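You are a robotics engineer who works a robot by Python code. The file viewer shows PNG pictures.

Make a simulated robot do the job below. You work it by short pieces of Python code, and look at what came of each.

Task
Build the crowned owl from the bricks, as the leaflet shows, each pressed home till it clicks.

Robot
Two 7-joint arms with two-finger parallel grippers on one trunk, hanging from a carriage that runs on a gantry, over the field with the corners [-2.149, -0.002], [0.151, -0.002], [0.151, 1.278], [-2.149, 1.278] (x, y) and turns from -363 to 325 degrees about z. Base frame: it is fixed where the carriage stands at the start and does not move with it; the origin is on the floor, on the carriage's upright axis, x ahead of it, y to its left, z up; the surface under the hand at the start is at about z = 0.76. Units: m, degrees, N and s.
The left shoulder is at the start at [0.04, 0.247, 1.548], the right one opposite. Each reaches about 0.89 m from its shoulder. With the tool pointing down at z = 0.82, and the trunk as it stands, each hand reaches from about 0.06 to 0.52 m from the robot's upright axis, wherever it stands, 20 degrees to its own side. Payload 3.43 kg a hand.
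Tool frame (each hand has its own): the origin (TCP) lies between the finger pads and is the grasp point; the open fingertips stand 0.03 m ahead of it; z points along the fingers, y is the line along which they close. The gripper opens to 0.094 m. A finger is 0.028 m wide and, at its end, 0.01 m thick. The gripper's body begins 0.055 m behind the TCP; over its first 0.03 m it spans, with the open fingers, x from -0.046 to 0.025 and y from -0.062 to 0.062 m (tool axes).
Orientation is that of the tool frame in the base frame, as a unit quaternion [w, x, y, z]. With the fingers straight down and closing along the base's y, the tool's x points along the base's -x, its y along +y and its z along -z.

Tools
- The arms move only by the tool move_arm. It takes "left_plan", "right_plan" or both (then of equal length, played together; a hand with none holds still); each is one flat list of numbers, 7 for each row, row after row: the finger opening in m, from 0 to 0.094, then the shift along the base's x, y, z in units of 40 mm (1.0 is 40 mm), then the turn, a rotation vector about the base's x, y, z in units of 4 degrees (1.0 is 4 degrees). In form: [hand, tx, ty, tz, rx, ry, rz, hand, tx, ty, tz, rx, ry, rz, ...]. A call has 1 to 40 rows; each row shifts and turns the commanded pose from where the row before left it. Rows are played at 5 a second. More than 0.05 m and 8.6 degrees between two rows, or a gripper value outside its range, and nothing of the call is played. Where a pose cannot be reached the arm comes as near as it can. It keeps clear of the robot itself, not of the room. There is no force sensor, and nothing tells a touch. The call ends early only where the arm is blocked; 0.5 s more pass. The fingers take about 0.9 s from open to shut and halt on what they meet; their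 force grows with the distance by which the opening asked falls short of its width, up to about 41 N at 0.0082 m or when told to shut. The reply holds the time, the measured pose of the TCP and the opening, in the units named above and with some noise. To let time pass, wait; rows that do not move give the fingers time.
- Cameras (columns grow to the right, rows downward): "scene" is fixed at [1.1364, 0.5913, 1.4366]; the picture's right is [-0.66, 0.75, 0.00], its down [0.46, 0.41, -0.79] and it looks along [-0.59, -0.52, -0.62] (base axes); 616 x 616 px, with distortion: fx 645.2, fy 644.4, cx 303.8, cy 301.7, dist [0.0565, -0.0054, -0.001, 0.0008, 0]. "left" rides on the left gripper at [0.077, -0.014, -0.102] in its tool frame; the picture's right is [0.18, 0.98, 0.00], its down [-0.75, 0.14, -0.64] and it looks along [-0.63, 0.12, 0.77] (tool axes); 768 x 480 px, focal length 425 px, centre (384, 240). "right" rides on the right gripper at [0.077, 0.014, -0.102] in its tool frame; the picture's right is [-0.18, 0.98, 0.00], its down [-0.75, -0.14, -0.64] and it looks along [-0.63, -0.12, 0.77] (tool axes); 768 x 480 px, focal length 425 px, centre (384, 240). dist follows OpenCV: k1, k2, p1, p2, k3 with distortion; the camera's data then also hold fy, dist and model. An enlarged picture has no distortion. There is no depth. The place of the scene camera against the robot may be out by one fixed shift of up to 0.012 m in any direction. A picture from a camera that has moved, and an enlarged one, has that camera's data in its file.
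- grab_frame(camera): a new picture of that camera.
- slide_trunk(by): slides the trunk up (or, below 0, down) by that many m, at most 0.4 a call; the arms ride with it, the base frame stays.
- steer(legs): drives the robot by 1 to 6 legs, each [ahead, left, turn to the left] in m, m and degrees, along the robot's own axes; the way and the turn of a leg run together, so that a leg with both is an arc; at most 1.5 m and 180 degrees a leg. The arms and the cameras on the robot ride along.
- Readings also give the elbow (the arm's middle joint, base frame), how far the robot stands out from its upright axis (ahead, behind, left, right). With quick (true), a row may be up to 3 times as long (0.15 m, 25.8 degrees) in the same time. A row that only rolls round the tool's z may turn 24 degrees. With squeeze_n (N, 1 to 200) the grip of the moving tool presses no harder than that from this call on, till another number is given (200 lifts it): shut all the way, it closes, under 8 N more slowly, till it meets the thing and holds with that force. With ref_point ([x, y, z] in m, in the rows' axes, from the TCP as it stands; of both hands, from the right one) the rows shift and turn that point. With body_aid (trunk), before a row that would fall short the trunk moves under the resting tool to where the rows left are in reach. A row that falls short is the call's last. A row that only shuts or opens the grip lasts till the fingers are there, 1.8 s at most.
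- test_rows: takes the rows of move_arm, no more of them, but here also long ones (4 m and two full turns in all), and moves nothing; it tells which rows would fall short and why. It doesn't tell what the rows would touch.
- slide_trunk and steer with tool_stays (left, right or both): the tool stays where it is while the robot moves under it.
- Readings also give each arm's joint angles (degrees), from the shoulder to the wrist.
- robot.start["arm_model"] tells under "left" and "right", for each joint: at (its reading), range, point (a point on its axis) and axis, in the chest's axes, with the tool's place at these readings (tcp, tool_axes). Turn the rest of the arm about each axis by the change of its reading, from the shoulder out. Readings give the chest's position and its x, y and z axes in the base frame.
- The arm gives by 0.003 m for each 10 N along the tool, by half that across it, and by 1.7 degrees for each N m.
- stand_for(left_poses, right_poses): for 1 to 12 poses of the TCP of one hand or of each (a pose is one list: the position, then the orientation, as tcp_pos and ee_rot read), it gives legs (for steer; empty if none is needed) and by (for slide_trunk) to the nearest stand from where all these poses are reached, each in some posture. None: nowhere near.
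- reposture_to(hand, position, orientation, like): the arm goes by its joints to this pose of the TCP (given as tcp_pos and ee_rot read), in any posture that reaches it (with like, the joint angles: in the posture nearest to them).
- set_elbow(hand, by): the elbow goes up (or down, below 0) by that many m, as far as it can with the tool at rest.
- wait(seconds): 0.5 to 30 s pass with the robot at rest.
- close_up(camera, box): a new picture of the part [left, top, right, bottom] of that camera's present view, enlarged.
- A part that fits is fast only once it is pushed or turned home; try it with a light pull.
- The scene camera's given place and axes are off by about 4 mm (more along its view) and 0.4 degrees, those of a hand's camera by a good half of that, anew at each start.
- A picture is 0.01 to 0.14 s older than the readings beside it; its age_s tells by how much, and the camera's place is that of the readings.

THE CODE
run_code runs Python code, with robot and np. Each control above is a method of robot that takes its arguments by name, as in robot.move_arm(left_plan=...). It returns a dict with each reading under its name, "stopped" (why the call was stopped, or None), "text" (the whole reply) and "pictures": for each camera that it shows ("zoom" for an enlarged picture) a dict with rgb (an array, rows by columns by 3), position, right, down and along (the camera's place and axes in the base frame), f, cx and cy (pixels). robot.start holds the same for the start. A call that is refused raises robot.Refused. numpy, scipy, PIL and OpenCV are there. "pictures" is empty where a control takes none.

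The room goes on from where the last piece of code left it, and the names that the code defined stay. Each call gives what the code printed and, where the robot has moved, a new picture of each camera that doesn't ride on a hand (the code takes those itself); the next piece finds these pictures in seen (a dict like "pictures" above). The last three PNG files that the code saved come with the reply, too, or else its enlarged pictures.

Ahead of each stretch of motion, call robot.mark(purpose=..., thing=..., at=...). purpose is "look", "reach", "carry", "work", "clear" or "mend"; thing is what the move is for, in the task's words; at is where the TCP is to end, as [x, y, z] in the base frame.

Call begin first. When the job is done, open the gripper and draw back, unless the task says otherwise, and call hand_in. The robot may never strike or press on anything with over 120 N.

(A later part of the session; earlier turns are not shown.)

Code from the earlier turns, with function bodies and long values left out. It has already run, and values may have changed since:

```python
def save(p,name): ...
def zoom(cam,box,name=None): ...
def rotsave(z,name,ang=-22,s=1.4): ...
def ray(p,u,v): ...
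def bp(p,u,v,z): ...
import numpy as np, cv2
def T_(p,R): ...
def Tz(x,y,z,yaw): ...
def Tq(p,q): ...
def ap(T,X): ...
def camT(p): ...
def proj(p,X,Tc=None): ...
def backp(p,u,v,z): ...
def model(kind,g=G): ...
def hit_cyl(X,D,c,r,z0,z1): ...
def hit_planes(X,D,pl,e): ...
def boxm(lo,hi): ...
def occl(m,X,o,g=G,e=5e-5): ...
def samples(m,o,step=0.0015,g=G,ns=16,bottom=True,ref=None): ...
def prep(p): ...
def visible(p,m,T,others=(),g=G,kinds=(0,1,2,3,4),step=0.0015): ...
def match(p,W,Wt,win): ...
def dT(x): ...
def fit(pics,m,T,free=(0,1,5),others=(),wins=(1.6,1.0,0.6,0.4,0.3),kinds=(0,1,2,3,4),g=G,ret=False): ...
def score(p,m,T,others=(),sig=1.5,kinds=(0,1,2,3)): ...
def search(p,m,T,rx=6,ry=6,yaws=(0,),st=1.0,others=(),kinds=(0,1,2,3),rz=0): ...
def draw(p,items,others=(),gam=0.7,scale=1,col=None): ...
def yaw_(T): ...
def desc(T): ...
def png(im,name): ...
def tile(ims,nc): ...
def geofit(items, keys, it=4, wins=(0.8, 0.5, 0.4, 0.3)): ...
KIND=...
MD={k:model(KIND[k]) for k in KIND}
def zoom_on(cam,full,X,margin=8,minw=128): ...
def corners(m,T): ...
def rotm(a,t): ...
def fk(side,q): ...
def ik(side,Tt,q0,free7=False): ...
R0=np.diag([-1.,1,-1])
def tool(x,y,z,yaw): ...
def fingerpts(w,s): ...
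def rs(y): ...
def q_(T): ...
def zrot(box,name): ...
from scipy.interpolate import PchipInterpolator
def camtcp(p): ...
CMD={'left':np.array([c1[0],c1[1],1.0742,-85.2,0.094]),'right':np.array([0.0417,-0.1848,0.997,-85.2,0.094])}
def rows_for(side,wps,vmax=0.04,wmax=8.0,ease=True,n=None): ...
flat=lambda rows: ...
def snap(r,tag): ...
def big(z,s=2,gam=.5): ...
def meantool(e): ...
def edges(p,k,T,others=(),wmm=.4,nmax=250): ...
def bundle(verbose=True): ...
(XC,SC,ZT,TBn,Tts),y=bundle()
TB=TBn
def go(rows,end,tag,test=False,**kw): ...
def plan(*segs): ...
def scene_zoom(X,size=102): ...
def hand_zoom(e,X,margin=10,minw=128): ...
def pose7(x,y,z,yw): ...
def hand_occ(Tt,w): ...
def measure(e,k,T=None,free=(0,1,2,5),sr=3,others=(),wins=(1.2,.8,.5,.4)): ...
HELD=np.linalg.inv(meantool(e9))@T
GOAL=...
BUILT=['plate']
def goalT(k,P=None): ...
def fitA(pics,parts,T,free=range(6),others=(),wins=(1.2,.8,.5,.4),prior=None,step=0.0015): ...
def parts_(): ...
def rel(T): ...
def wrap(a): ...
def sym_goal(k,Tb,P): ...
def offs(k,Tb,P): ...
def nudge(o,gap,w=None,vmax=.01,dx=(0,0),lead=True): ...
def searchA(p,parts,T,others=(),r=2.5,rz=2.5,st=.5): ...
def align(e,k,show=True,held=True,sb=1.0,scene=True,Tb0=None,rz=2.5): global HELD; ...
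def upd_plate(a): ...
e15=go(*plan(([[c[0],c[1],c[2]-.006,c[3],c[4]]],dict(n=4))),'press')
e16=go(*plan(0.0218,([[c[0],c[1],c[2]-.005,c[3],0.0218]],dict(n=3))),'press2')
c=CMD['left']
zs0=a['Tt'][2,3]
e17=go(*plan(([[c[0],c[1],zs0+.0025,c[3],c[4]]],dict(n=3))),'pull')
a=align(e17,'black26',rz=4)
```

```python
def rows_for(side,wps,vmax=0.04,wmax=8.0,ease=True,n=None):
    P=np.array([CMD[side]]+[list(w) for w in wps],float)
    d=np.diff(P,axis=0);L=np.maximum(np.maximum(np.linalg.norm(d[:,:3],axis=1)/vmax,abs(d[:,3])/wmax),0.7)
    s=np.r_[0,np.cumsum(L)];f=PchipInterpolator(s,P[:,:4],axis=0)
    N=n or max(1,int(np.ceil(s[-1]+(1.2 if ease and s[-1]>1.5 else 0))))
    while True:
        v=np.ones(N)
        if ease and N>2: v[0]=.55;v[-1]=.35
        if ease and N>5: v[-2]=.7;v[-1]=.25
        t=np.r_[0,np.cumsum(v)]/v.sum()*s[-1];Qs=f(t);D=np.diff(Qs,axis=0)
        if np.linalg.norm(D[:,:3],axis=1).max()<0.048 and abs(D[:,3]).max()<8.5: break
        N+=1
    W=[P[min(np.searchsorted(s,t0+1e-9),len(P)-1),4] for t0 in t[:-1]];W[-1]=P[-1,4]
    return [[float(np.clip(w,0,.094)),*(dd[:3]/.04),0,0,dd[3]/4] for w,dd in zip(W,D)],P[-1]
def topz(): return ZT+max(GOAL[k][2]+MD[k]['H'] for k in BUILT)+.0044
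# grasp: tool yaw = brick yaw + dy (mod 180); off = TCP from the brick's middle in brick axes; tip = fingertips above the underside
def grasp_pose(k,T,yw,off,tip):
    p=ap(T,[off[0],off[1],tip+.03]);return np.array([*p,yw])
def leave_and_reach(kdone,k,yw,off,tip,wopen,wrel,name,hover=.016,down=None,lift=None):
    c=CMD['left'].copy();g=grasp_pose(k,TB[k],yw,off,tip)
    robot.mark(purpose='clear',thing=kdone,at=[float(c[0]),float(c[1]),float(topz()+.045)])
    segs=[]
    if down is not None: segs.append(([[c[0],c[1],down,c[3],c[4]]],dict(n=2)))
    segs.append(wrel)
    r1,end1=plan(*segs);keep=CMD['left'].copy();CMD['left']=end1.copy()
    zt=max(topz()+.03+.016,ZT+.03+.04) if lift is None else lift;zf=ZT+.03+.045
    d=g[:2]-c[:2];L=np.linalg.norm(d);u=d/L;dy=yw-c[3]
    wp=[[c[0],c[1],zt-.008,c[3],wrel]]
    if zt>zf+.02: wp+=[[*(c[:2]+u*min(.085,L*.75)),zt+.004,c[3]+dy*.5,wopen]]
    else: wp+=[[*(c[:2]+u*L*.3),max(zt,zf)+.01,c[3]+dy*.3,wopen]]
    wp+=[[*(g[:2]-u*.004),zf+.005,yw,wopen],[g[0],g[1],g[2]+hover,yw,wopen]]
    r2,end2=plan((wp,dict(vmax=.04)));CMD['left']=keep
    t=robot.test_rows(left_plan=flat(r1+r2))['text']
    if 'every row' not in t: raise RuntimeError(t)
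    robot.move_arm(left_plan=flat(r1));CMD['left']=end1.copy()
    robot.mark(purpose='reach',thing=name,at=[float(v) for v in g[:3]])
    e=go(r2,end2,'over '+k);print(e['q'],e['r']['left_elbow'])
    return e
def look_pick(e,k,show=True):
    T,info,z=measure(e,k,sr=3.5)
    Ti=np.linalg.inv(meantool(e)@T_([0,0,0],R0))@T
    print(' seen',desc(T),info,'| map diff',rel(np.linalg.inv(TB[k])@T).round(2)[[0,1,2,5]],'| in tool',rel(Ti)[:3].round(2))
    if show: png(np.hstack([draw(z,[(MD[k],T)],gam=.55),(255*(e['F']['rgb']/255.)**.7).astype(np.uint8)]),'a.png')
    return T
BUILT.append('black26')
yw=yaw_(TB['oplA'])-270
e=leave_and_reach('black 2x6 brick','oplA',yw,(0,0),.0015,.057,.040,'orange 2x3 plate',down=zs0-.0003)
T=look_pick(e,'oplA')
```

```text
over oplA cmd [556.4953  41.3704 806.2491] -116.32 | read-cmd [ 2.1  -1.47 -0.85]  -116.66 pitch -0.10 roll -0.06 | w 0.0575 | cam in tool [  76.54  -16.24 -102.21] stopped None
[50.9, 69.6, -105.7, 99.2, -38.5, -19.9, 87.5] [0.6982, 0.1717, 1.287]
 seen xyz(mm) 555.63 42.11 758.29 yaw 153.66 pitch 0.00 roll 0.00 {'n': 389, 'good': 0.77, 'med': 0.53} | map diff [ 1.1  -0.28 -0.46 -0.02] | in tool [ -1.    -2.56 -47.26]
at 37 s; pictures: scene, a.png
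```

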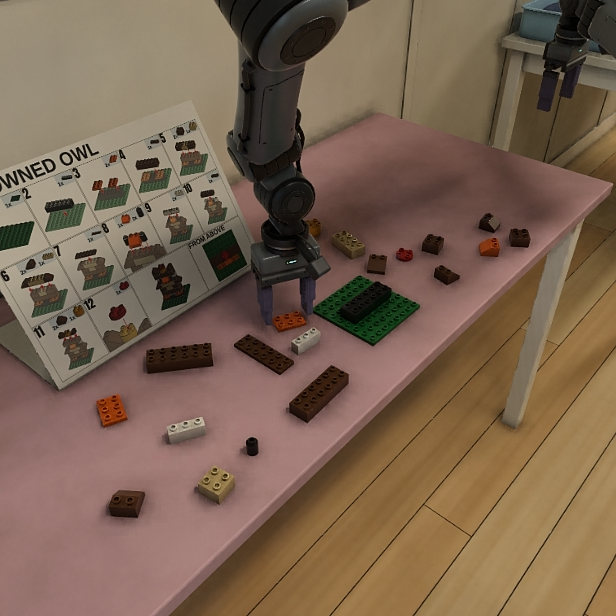

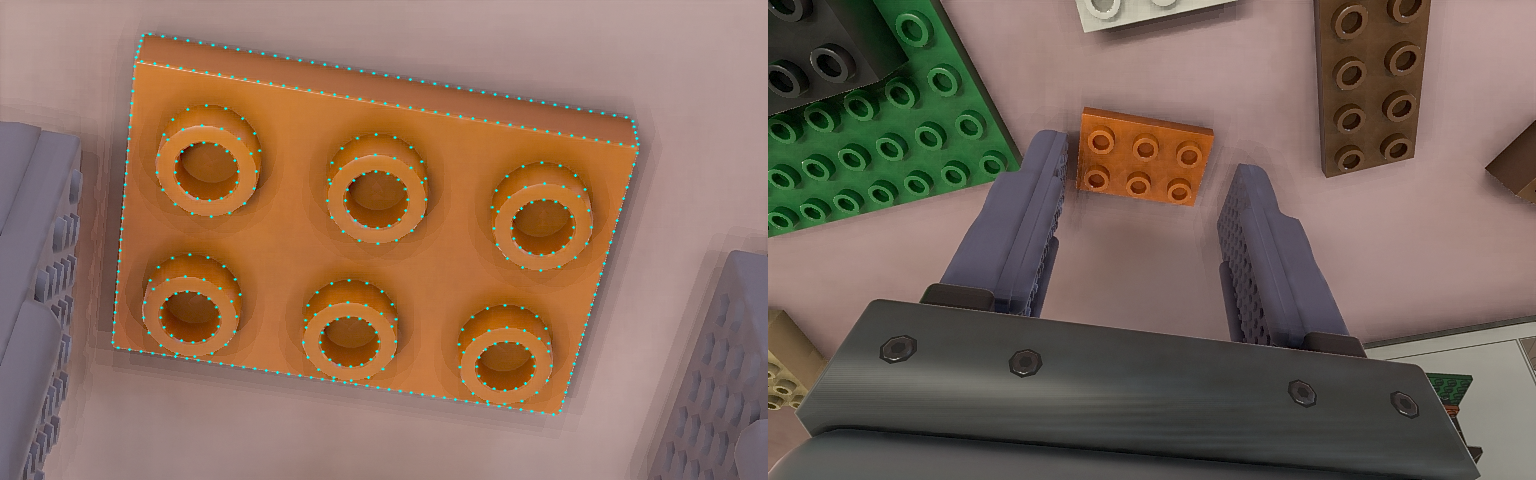

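```python
OFFS=np.array([1.2,-1.0,-0.3])*1e-3
def grasp(e,k,T,yw,off,tip,wgrip,gain=.6):
    global HELD
    Tt=meantool(e);c=CMD['left'].copy();g=grasp_pose(k,T,yw,off,tip)
    full=c[:3]+g[:3]-Tt[:3,3];nom=grasp_pose(k,TB[k],yw,off,tip)[:3]-OFFS
    p=gain*full+(1-gain)*nom;p[2]=full[2]
    ywc=c[3]+(wrap(yaw_(T)-yaw_(TB[k]))+yw-c[3]+.5*wrap(c[3]-yaw_(Tt@T_([0,0,0],R0))) if KIND[k][1]>1 else yw-c[3])
    e2=go(*plan(([[p[0],p[1],p[2]+.7*(c[2]-p[2]),ywc,c[4]],[*p,ywc,c[4]]],dict(n=4)),wgrip),'grip '+k)
    Tt2=meantool(e2);T0=T.copy()
    Hh=np.linalg.inv(Tt2)@T0;tcpb=ap(Hh,[off[0],off[1],0]);Hh[1,3]-=tcpb[1];T0=Tt2@Hh
    z=hand_zoom(e2,corners(MD[k],T0));z['occ']=hand_occ(Tt2,e2['w']);one=[(MD[k],np.eye(4))]
    T1=searchA(z,one,T0,r=2,rz=2,st=.4)
    fr=[0,1,2,3,4,5] if KIND[k][1]>1 else [0,1,2,3,4]
    T1,info,_=fitA([z],one,T1,[f for f in fr if f not in(3,4)],wins=(1,.7,.5));T1,info,_=fitA([z],one,T1,fr,wins=(.6,.5,.4,.3))
    HELD=np.linalg.inv(Tt2)@T1
    print(' held',desc(T_([0,0,0],R0)@HELD),info)
    png(np.hstack([draw(z,[(MD[k],T1)],gam=.55),cv2.resize(big(scene_zoom(T1[:3,3]+[0,0,.01]),1,.6),(480,480))]),'a.png')
    return e2
e=grasp(e,'oplA',T,yw,(0,0),.0015,.0408)
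```

```text
grip oplA cmd [554.8677  42.9548 790.4929] -116.18 | read-cmd [ 0.73  0.55 -0.39]  -116.24 pitch -0.16 roll 0.04 | w 0.047 | cam in tool [  75.11  -14.14 -102.42] stopped None
 held xyz(mm) -0.20 -0.00 -31.71 yaw -89.99 pitch 0.02 roll 0.07 {'n': 347, 'good': 0.81, 'med': 0.36}
at 39 s; pictures: scene, a.png
```

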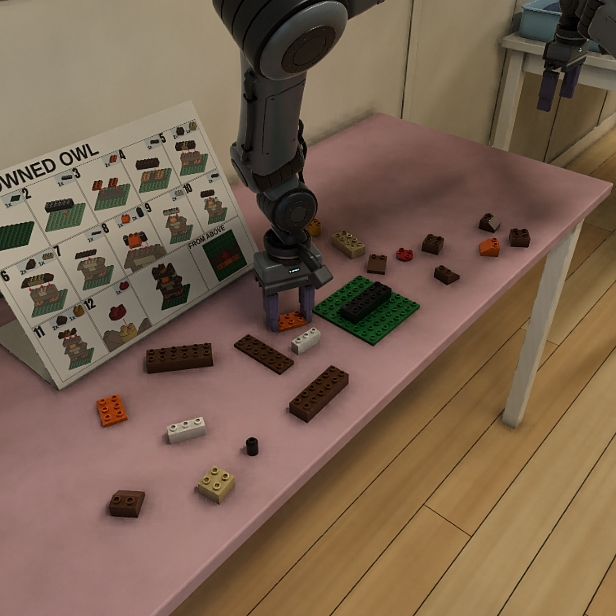

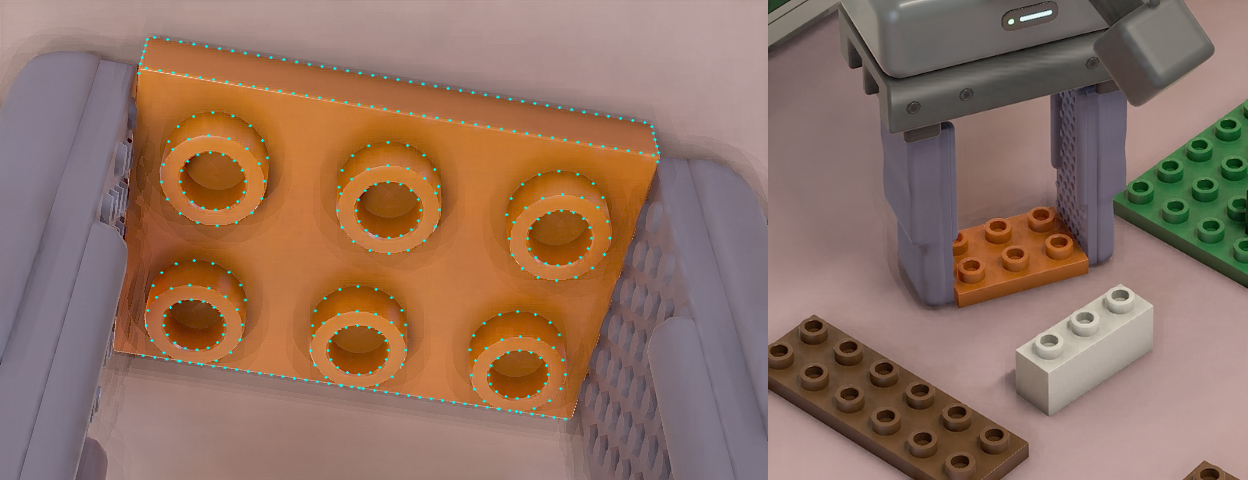

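```python
def carry(k,ywn,name,gap=7.0,dx=(0,0),clear=None,mid=None):
    c=CMD['left'].copy();w=c[4];P=TB['plate']
    Tb=tool(0,0,0,ywn+yaw_(P))@HELD;g=sym_goal(k,Tb,P);dy=wrap(yaw_(g)-yaw_(Tb));yw=ywn+yaw_(P)+dy
    assert abs(dy)<12,dy
    hb=(tool(0,0,0,yw)@HELD)[:3,3];p=g[:3,3]-hb-OFFS;ph=p+P[:3,:3]@np.array([dx[0],dx[1],gap])*1e-3
    robot.mark(purpose='carry',thing=name,at=[float(v) for v in p])
    zf=ZT+.04-hb[2];zt=max(topz()+.014-hb[2],zf,ph[2]+.012) if clear is None else clear
    d=ph[:2]-c[:2];L=np.linalg.norm(d);u=d/L;dyw=yw-c[3]
    wp=[[c[0],c[1],zf-.008,c[3],w]]
    back=min(.09,L*.7)
    wp+=[[*(ph[:2]-u*back),zt+.006,c[3]+dyw*(.85 if L>.2 else .6),w],[*(ph[:2]-u*.003),zt,yw,w],[*ph,yw,w]]
    e=go(*plan((wp,dict(vmax=.04))),k+' over place',test=True);print(e['q'],e['r']['left_elbow'])
    a=align(e,k);upd_plate(a);return e,a
e,a=carry('oplA',-180,'orange 2x3 plate')
```

```text
oplA over place cmd [414.3223 124.0757 823.3546] -180.88 | read-cmd [ 0.38 -0.58  0.85]  178.97 pitch -0.11 roll 0.23 | w 0.047 | cam in tool [  76.75  -14.18 -100.61] stopped None
[52.3, 59.3, -114.9, 117.6, -40.6, -40.7, 44.8] [0.6667, 0.1331, 1.2547]
 hand: off [-0.34  0.43  7.08 -0.07 -0.1  -0.48] (346, 0.84, 0.33) (1297, 0.92, 0.19) | held [ -0.34  -0.03 -31.56] | tool-cmd [ 0.74 -0.49 -0.36]
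 both: off [-0.19  0.43  7.31 -0.11 -0.14 -0.47] (625, 0.84, 0.33) scene plate [ 1.06 -0.26  0.46  0.32] (2685, 0.96, 0.2)
at 42 s; pictures: scene, a.png
```

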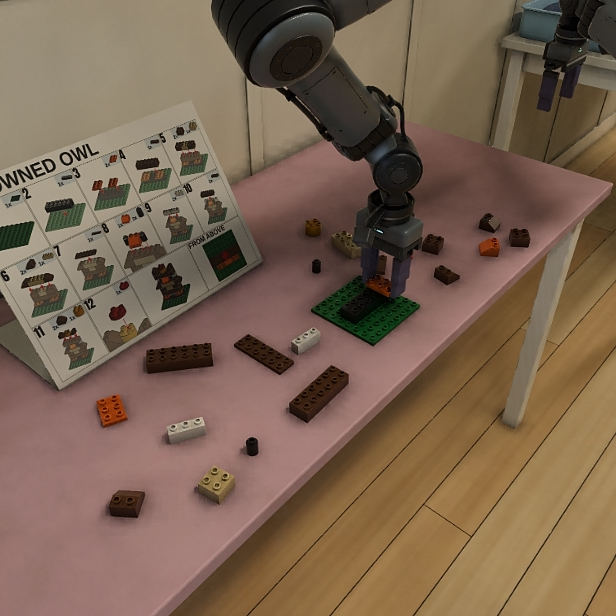

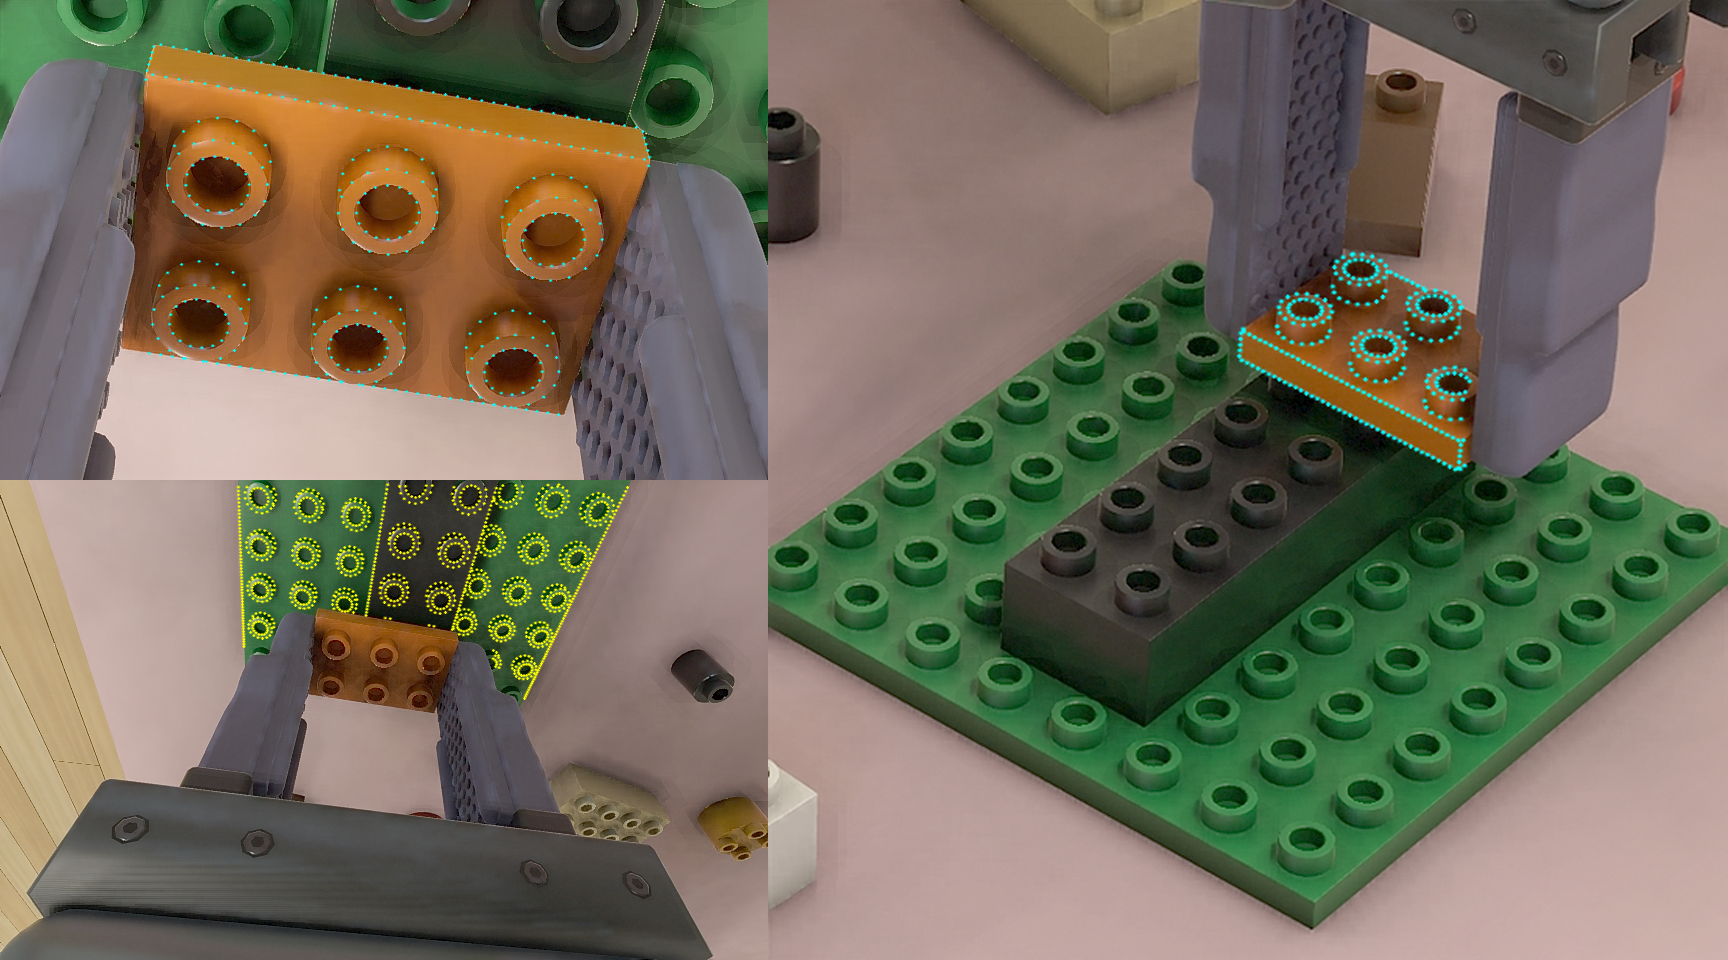

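```python
def press(k,name,a,to,first=None,corr=True,**kw):
    o=a['o'].copy();c=CMD['left'].copy()
    if KIND[k][1]==1: o[5]=0
    if not corr: o[[0,1,5]]=0
    end=nudge(o,0)[0];robot.mark(purpose='work',thing=name,at=[float(v) for v in end[:3]])
    global ZSEAT;ZSEAT=end[2]
    segs=[(nudge(o,min(o[2],5.6)),dict(n=1)),(nudge(o,2.5),dict(n=2,ease=False)),(nudge(o,to),dict(n=3,ease=False))] if first is None else first
    e=go(*plan(*segs),'press '+k);a=align(e,k,**kw);upd_plate(a);return e,a
def more(k,dz,dxy=(0,0),n=2,w=None,**kw):
    c=CMD['left'].copy();segs=[] if w is None else [w]
    e=go(*plan(*segs,([[c[0]+dxy[0]*1e-3,c[1]+dxy[1]*1e-3,c[2]+dz*1e-3,c[3],c[4] if w is None else w]],dict(n=n))),'more '+k);a=align(e,k,**kw);upd_plate(a);return e,a
e,a=press('oplA','orange 2x3 plate',a,-3)
```

```text
press oplA cmd [414.5841 123.6435 813.1571] -180.41 | read-cmd [ 0.72 -0.14  3.34]  179.54 pitch 0.00 roll 0.23 | w 0.047 | cam in tool [  76.09  -14.41 -101.06] stopped None
 hand: off [-0.12 -0.02  0.09 -0.19 -0.15 -0.02] (345, 0.85, 0.32) (1260, 0.93, 0.21) | held [ -0.35  -0.02 -31.57] | tool-cmd [ 1.22 -1.25  2.85]
 both: off [ 0.45  0.11  1.03 -0.24 -0.42  0.07] (617, 0.64, 0.54) scene plate [0.12 0.82 0.43 0.02] (2562, 0.97, 0.2)
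at 43 s; pictures: scene, a.png
```

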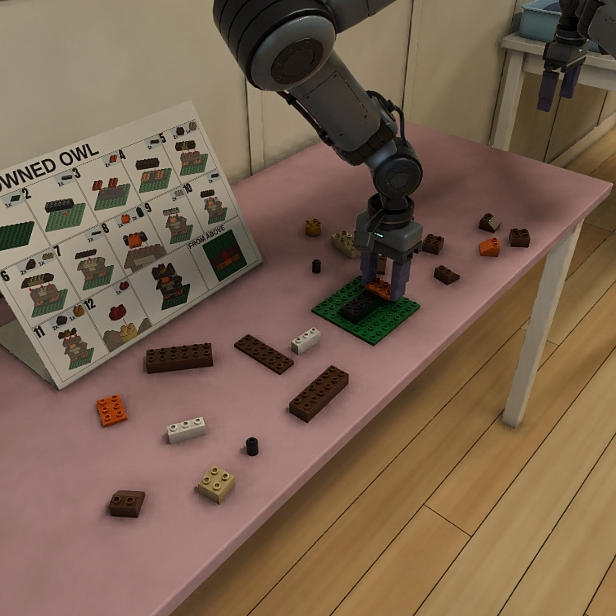

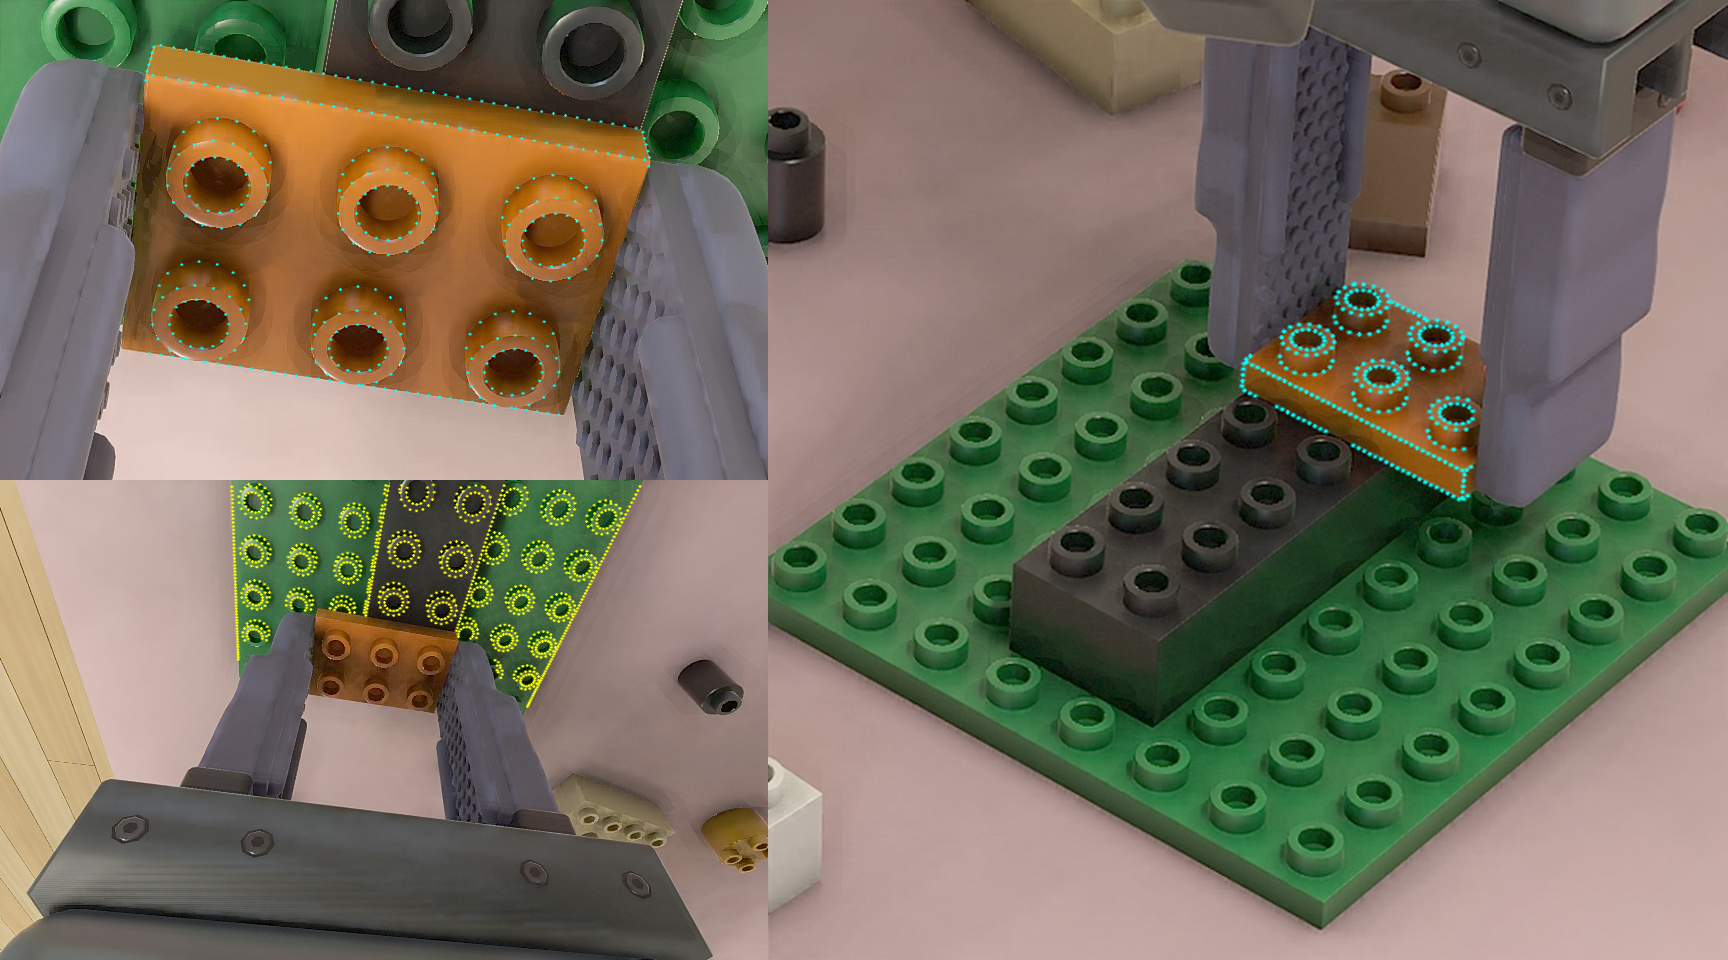

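```python
def scene_check(a,k):
    zs_=a['zs'];Ps=a['Ps'];g=sym_goal(k,Ps@np.linalg.inv(a['Ph'])@a['Tb'],Ps);oth=[(mm,Ps@Tr) for mm,Tr in parts_()[1:]];one=[(MD[k],np.eye(4))]
    T=searchA(zs_,one,g,oth,r=0,rz=5,st=.25);T,i,_=fitA([zs_],one,T,(2,),others=oth,wins=(.6,.4,.4));print(' scene alone: gap',offs(k,T,Ps)[2].round(2),i)
scene_check(a,'oplA')
def pull(k,a,up=1.5):
    global ZSEAT
    c=CMD['left'].copy();ZSEAT=a['Tt'][2,3]-OFFS[2]
    e=go(*plan(([[c[0],c[1],ZSEAT+up*1e-3,c[3],c[4]]],dict(n=2))),'pull '+k)
    a2=align(e,k,rz=3.5,scene=False)
    zs_=scene_zoom(TB['plate'][:3,3]+[0,0,GOAL[k][2]/2+.01],size=128 if GOAL[k][2]<.1 else 150);zs_['occ']=hand_occ(a2['Tt'],e['w'])
    Ps=searchA(zs_,parts_(),a['Ps'],[(MD[k],goalT(k))],r=1.5,rz=2.5)
    Ps,i,_=fitA([zs_],parts_(),Ps,others=[(MD[k],goalT(k))],wins=(1,.8,.5,.4))
    X=np.array(GOAL[k][:3]);print(' PULL: gap %.2f, build rose at the brick by %.2f'%(a2['oh'][2],(ap(Ps,X)-ap(a['Ps'],X))[2]*1e3),rel(np.linalg.inv(a['Ps'])@Ps).round(2),tuple(i.values()))
    return e,a2
e,a2=pull('oplA',a)
```

```text
scene alone: gap 0.83 {'n': 291, 'good': 0.92, 'med': 0.24}
pull oplA cmd [414.5841 123.6435 817.8115] -180.41 | read-cmd [ 0.12  0.66 -0.31]  179.54 pitch -0.23 roll 0.00 | w 0.047 | cam in tool [  75.89  -13.81 -101.6 ] stopped None
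 hand: off [-0.08 -0.01  0.16 -0.2  -0.16 -0.  ] (345, 0.81, 0.3) (1260, 0.92, 0.22) | held [ -0.39  -0.02 -31.51] | tool-cmd [ 0.91 -0.74 -1.79]
 PULL: gap 0.16, build rose at the brick by 0.63 [-0.17  0.66  0.59  0.09  0.04  0.01] (2618, 0.96, 0.18)
at 44 s; pictures: scene, a.png
```

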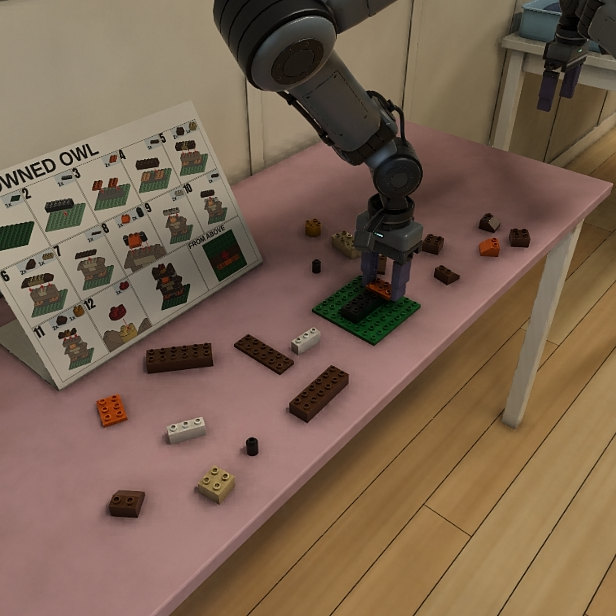

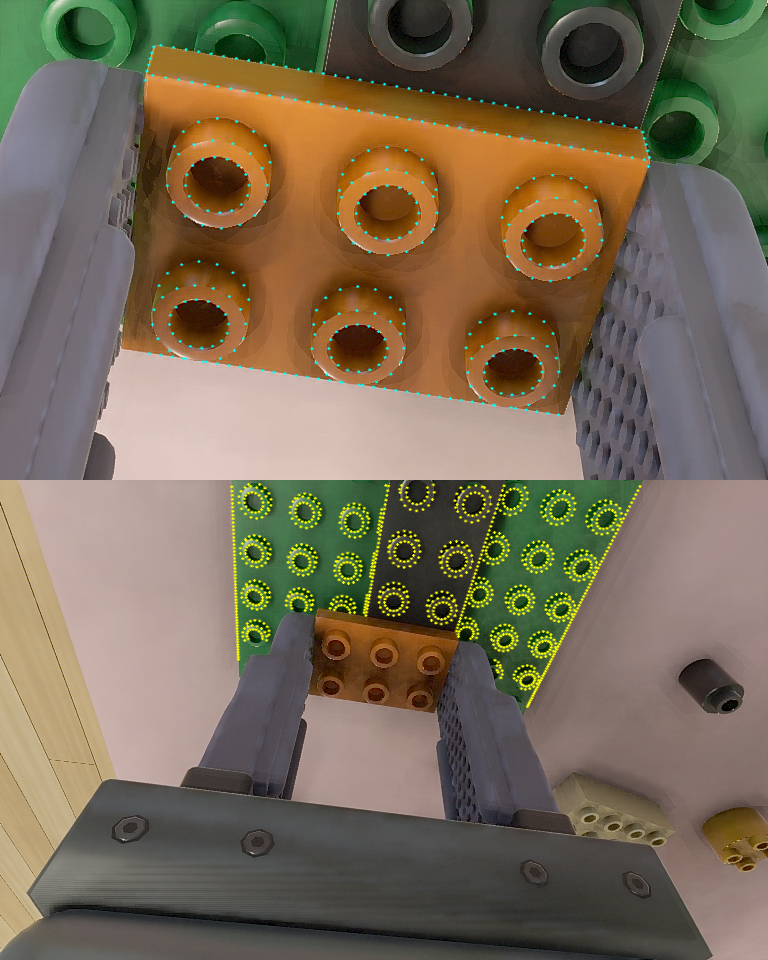

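```python
def pull(k,a,up=1.8):
    global ZSEAT
    c=CMD['left'].copy();ZSEAT=a['Tt'][2,3]-OFFS[2]
    e=go(*plan(([[c[0],c[1],ZSEAT+up*1e-3,c[3],c[4]]],dict(n=2))),'pull '+k)
    return e,pull_look(e,k,a)
def pull_look(e,k,a):
    a2=align(e,k,rz=3.5,scene=False,show=False)
    zs_=scene_zoom(TB['plate'][:3,3]+[0,0,GOAL[k][2]/2+.01],size=102 if GOAL[k][2]<.05 else 128 if GOAL[k][2]<.1 else 150);zs_['occ']=hand_occ(a2['Tt'],e['w'])
    Ps=searchA(zs_,parts_(),a['Ps'],[(MD[k],goalT(k))],r=1.5,rz=2.5)
    Ps,i,_=fitA([zs_],parts_(),Ps,others=[(MD[k],goalT(k))],wins=(1,.8,.5,.4))
    X=np.array(GOAL[k][:3]);print(' PULL: gap %.2f, build rose at the brick by %.2f'%(a2['oh'][2],(ap(Ps,X)-ap(a['Ps'],X))[2]*1e3),rel(np.linalg.inv(a['Ps'])@Ps).round(2),tuple(i.values()))
    a2.update(zs=zs_,Ps=Ps);scene_check(a2,k);png(big(zs_,1.3,.6),'b.png');return a2
a2=pull_look(e,'oplA',a)
def reach_test(k,yw,tip=.003):
    c=CMD['left'];g=grasp_pose(k,TB[k],yw,(0,0),tip);zt=max(topz()+.046,.84)
    rows,_=plan(([[c[0],c[1],zt,c[3],.05],[*((c[:2]+g[:2])/2),zt,(c[3]+yw)/2,.05],[g[0],g[1],.84,yw,.05],[*g,.05]],{}))
    print(k,round(yw),robot.test_rows(left_plan=flat(rows))['text'])
reach_test('oplB',yaw_(TB['oplB'])-270);reach_test('oplB',yaw_(TB['oplB'])-90)
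```

```text
hand: off [-0.09 -0.02  0.15 -0.22 -0.13 -0.  ] (345, 0.81, 0.32) (1260, 0.92, 0.22) | held [ -0.38  -0.02 -31.53] | tool-cmd [ 0.91 -0.74 -1.79]
 PULL: gap 0.15, build rose at the brick by 0.56 [-0.28  0.56  0.53  0.1   0.03  0.01] (2560, 0.96, 0.19)
 scene alone: gap 0.26 {'n': 289, 'good': 0.93, 'med': 0.21}
oplB -203 every row is in reach
oplB -23 every row is in reach
at 44 s; pictures: scene, b.png
```

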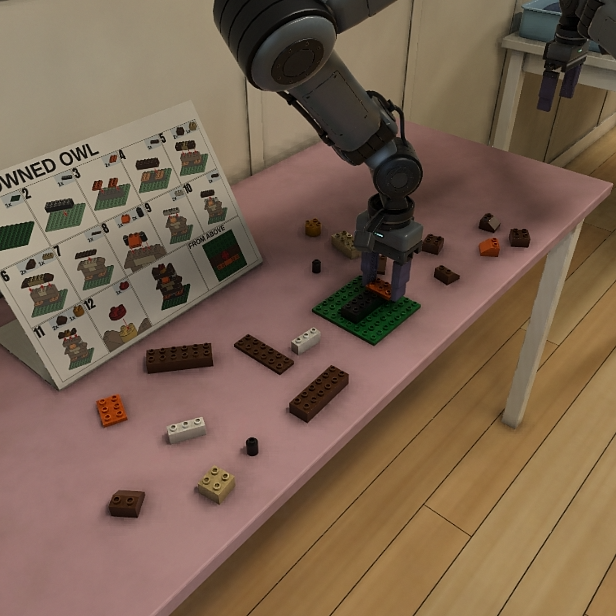

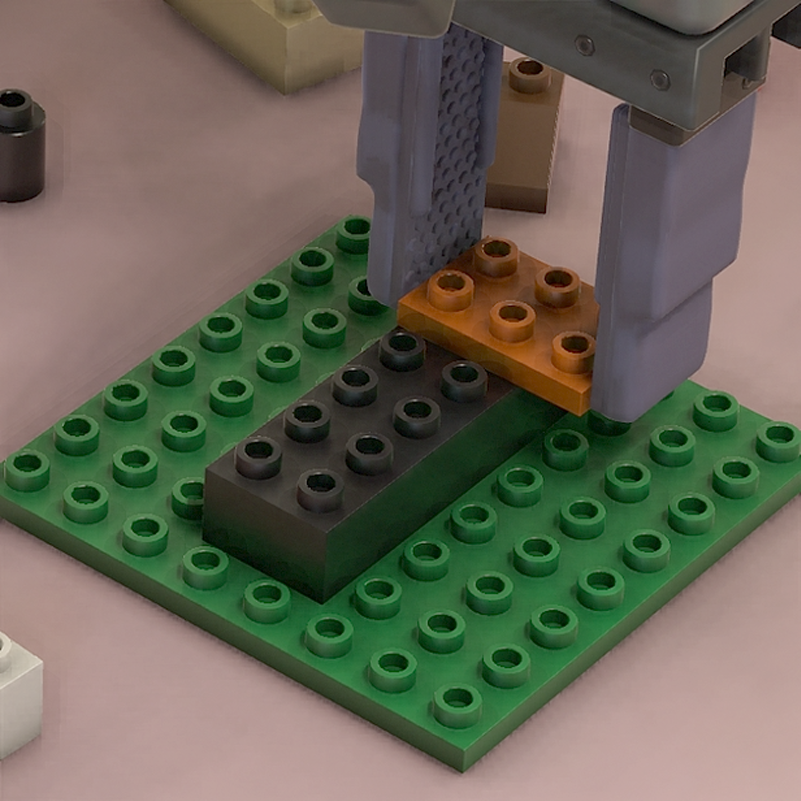

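```python
BUILT.append('oplA')
yw=yaw_(TB['oplB'])-270
e=leave_and_reach('orange 2x3 plate','oplB',yw,(0,0),.0015,.060,.060,'orange 2x3 plate',down=ZSEAT)
T=look_pick(e,'oplB')
```

```text
over oplB cmd [857.246  -14.1291 806.2491] -202.94 | read-cmd [0.05 0.13 0.85]  157.04 pitch -0.11 roll 0.02 | w 0.06 | cam in tool [  78.    -14.3  -102.46] stopped None
[51.2, 58.9, -115.6, 32.8, -33.2, 31.0, -24.9] [0.6662, 0.1345, 1.248]
 seen xyz(mm) 856.53 -12.15 759.14 yaw 67.07 pitch 0.00 roll 0.00 {'n': 388, 'good': 0.76, 'med': 0.4} | map diff [1.55 1.43 0.39 0.01] | in tool [  2.02  -1.14 -48.09]
at 49 s; pictures: scene, a.png
```

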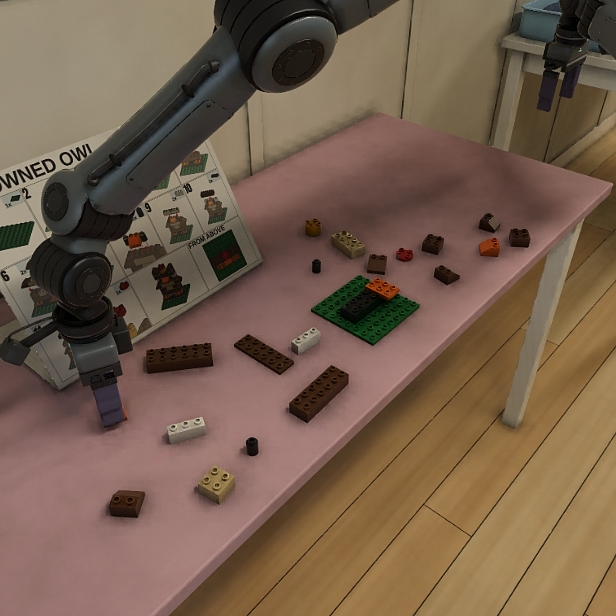

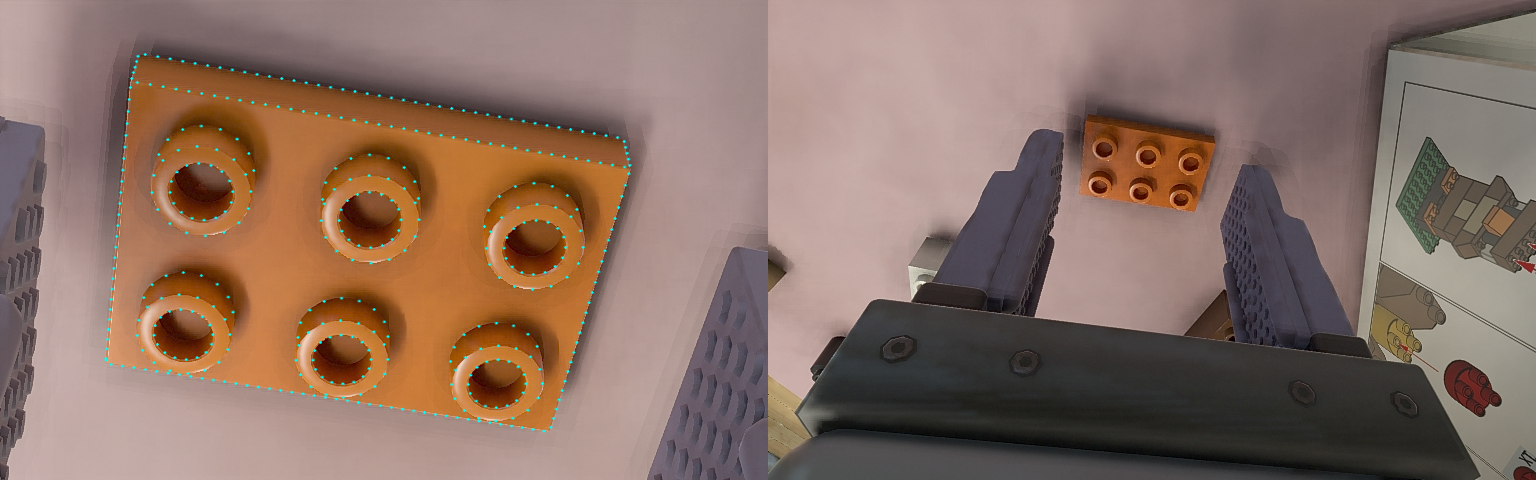

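```python
e=grasp(e,'oplB',T,yw,(0,0),.0015,.0408,gain=.8)
```

```text
grip oplB cmd [855.852  -12.4524 789.6651] -202.88 | read-cmd [-1.35 -0.25  0.23]  157.04 pitch -0.11 roll 0.02 | w 0.0471 | cam in tool [  77.8   -14.   -101.66] stopped None
 held xyz(mm) -0.39 -0.02 -30.76 yaw -89.94 pitch -0.02 roll -0.01 {'n': 345, 'good': 0.8, 'med': 0.33}
at 51 s; pictures: scene, a.png
```

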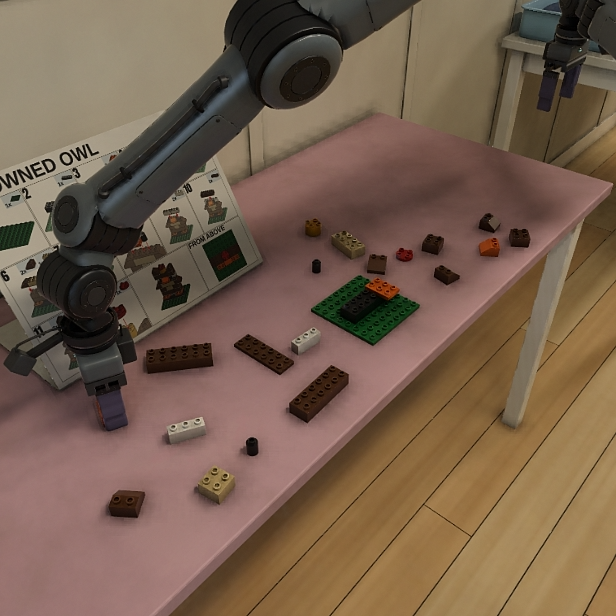

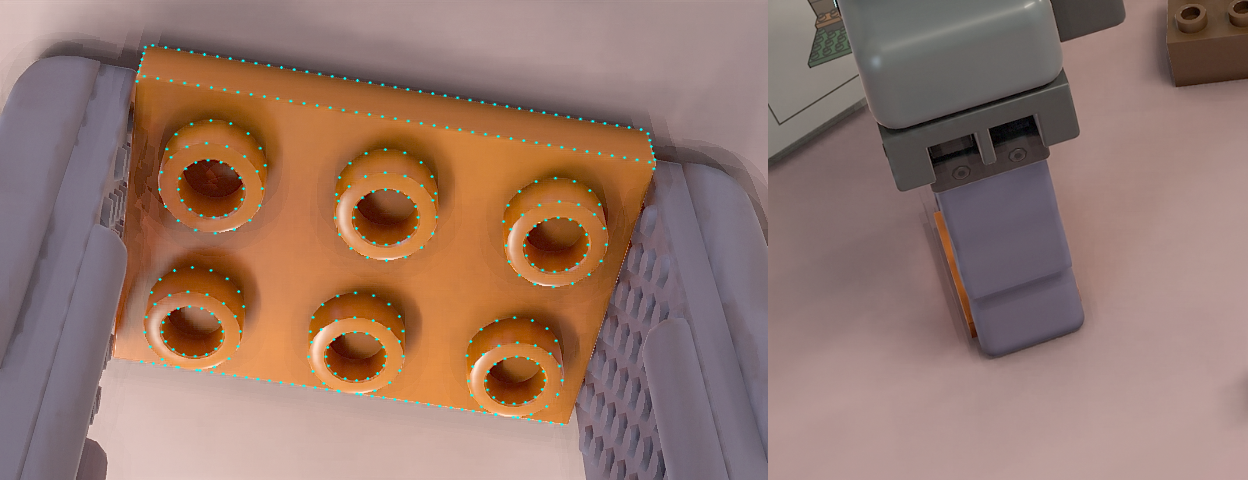

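```python
e,a=carry('oplB',-180,'orange 2x3 plate')
if a['ok'] and abs(a['o'][:2]).max()<1.0:
    e,a=press('oplB','orange 2x3 plate',a,-4)
```

```text
oplB over place cmd [478.3414 123.1878 822.4055] -180.58 | read-cmd [-0.14  0.01  1.69]  179.20 pitch -0.11 roll 0.34 | w 0.0471 | cam in tool [  75.71  -13.75 -101.93] stopped None
[51.1, 69.5, -114.0, 116.6, -35.0, -35.5, 32.8] [0.6967, 0.1725, 1.2849]
 hand: off [-1.19  1.34  7.82 -0.12  0.11 -0.37] (347, 0.79, 0.29) (1619, 0.93, 0.26) | held [ -0.45  -0.06 -30.73] | tool-cmd [-0.09  0.49  0.5 ]
 both: off [-1.01  1.35  8.11 -0.26 -0.01 -0.3 ] (619, 0.78, 0.37) scene plate [ 0.56 -0.78  0.57  0.06] (2083, 0.95, 0.21)
at 55 s; pictures: scene, a.png
```

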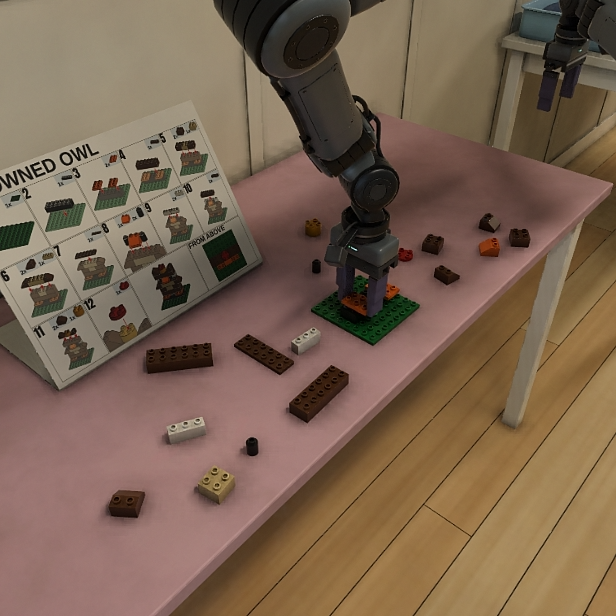

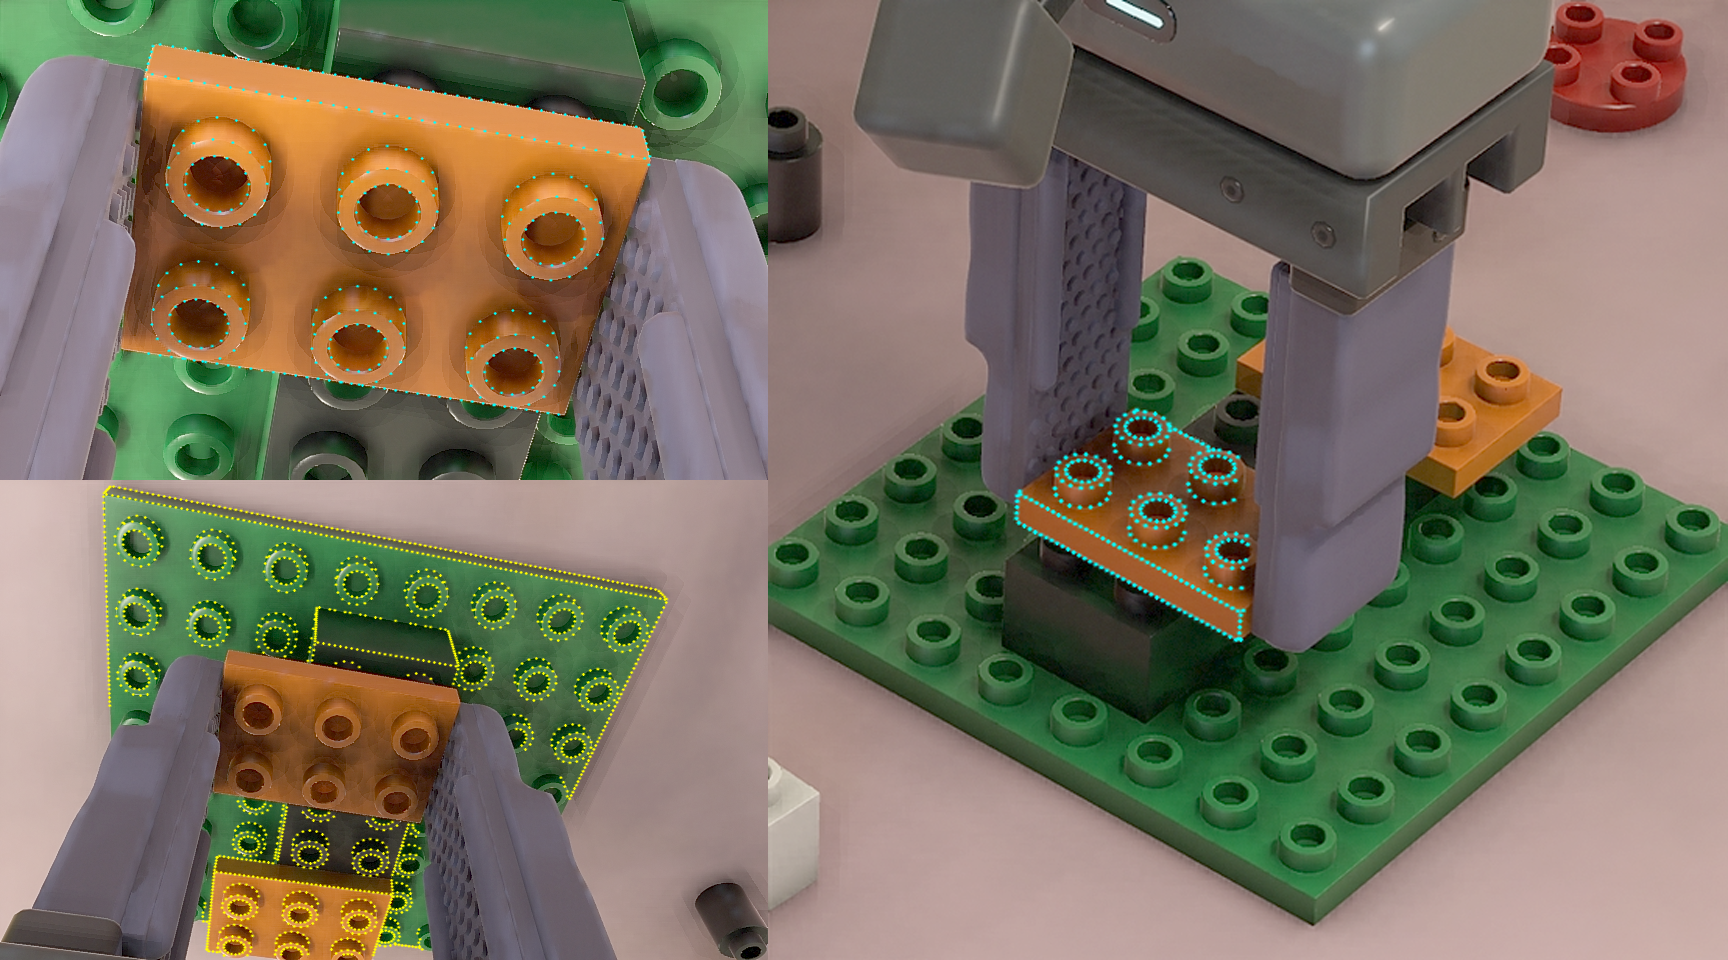

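```python
def fine(k,a,gap=5.2,dx=(0,0),n=2,**kw):
    o=a['o'].copy()
    if KIND[k][1]==1: o[5]=0
    e=go(*plan((nudge(o,gap,dx=dx),dict(n=n,ease=False))),'fine '+k);a=align(e,k,**kw);upd_plate(a);return e,a
e,a=fine('oplB',a)
if a['ok'] and abs(a['o'][:2]).max()<0.7:
    e,a=press('oplB','orange 2x3 plate',a,-4)
```

```text
fine oplB cmd [479.426  121.8364 819.6398] -180.25 | read-cmd [-0.93  0.86 -0.04]  179.66 pitch -0.11 roll 0.34 | w 0.0471 | cam in tool [  75.71  -13.54 -102.23] stopped None
 hand: off [ 0.    0.18  4.04 -0.23  0.16  0.22] (347, 0.82, 0.26) (1619, 0.92, 0.28) | held [ -0.43  -0.03 -30.75] | tool-cmd [-0.01 -0.45 -0.5 ]
 both: off [ 0.18  0.19  4.31 -0.21  0.11  0.2 ] (622, 0.82, 0.32) scene plate [ 0.62  0.44  0.63 -0.  ] (2054, 0.96, 0.21)
press oplB cmd [479.333  121.649  811.4631] -180.46 | read-cmd [ 1.27 -1.15  8.74]  179.54 pitch -0.34 roll 0.12 | w 0.0471 | cam in tool [  75.88  -14.61 -100.59] stopped None
 hand: off [ 0.85 -0.87  3.98 -0.12  0.52  0.05] (347, 0.77, 0.31) (1631, 0.94, 0.27) | held [ -0.43  -0.05 -30.74] | tool-cmd [ 1.07 -1.39  7.6 ]
 both: off [ 0.96 -0.87  4.13 -0.09  0.51  0.04] (619, 0.81, 0.33) scene plate [0.69 0.47 0.66 0.  ] (2054, 0.96, 0.21)
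at 57 s; pictures: scene, a.png
```

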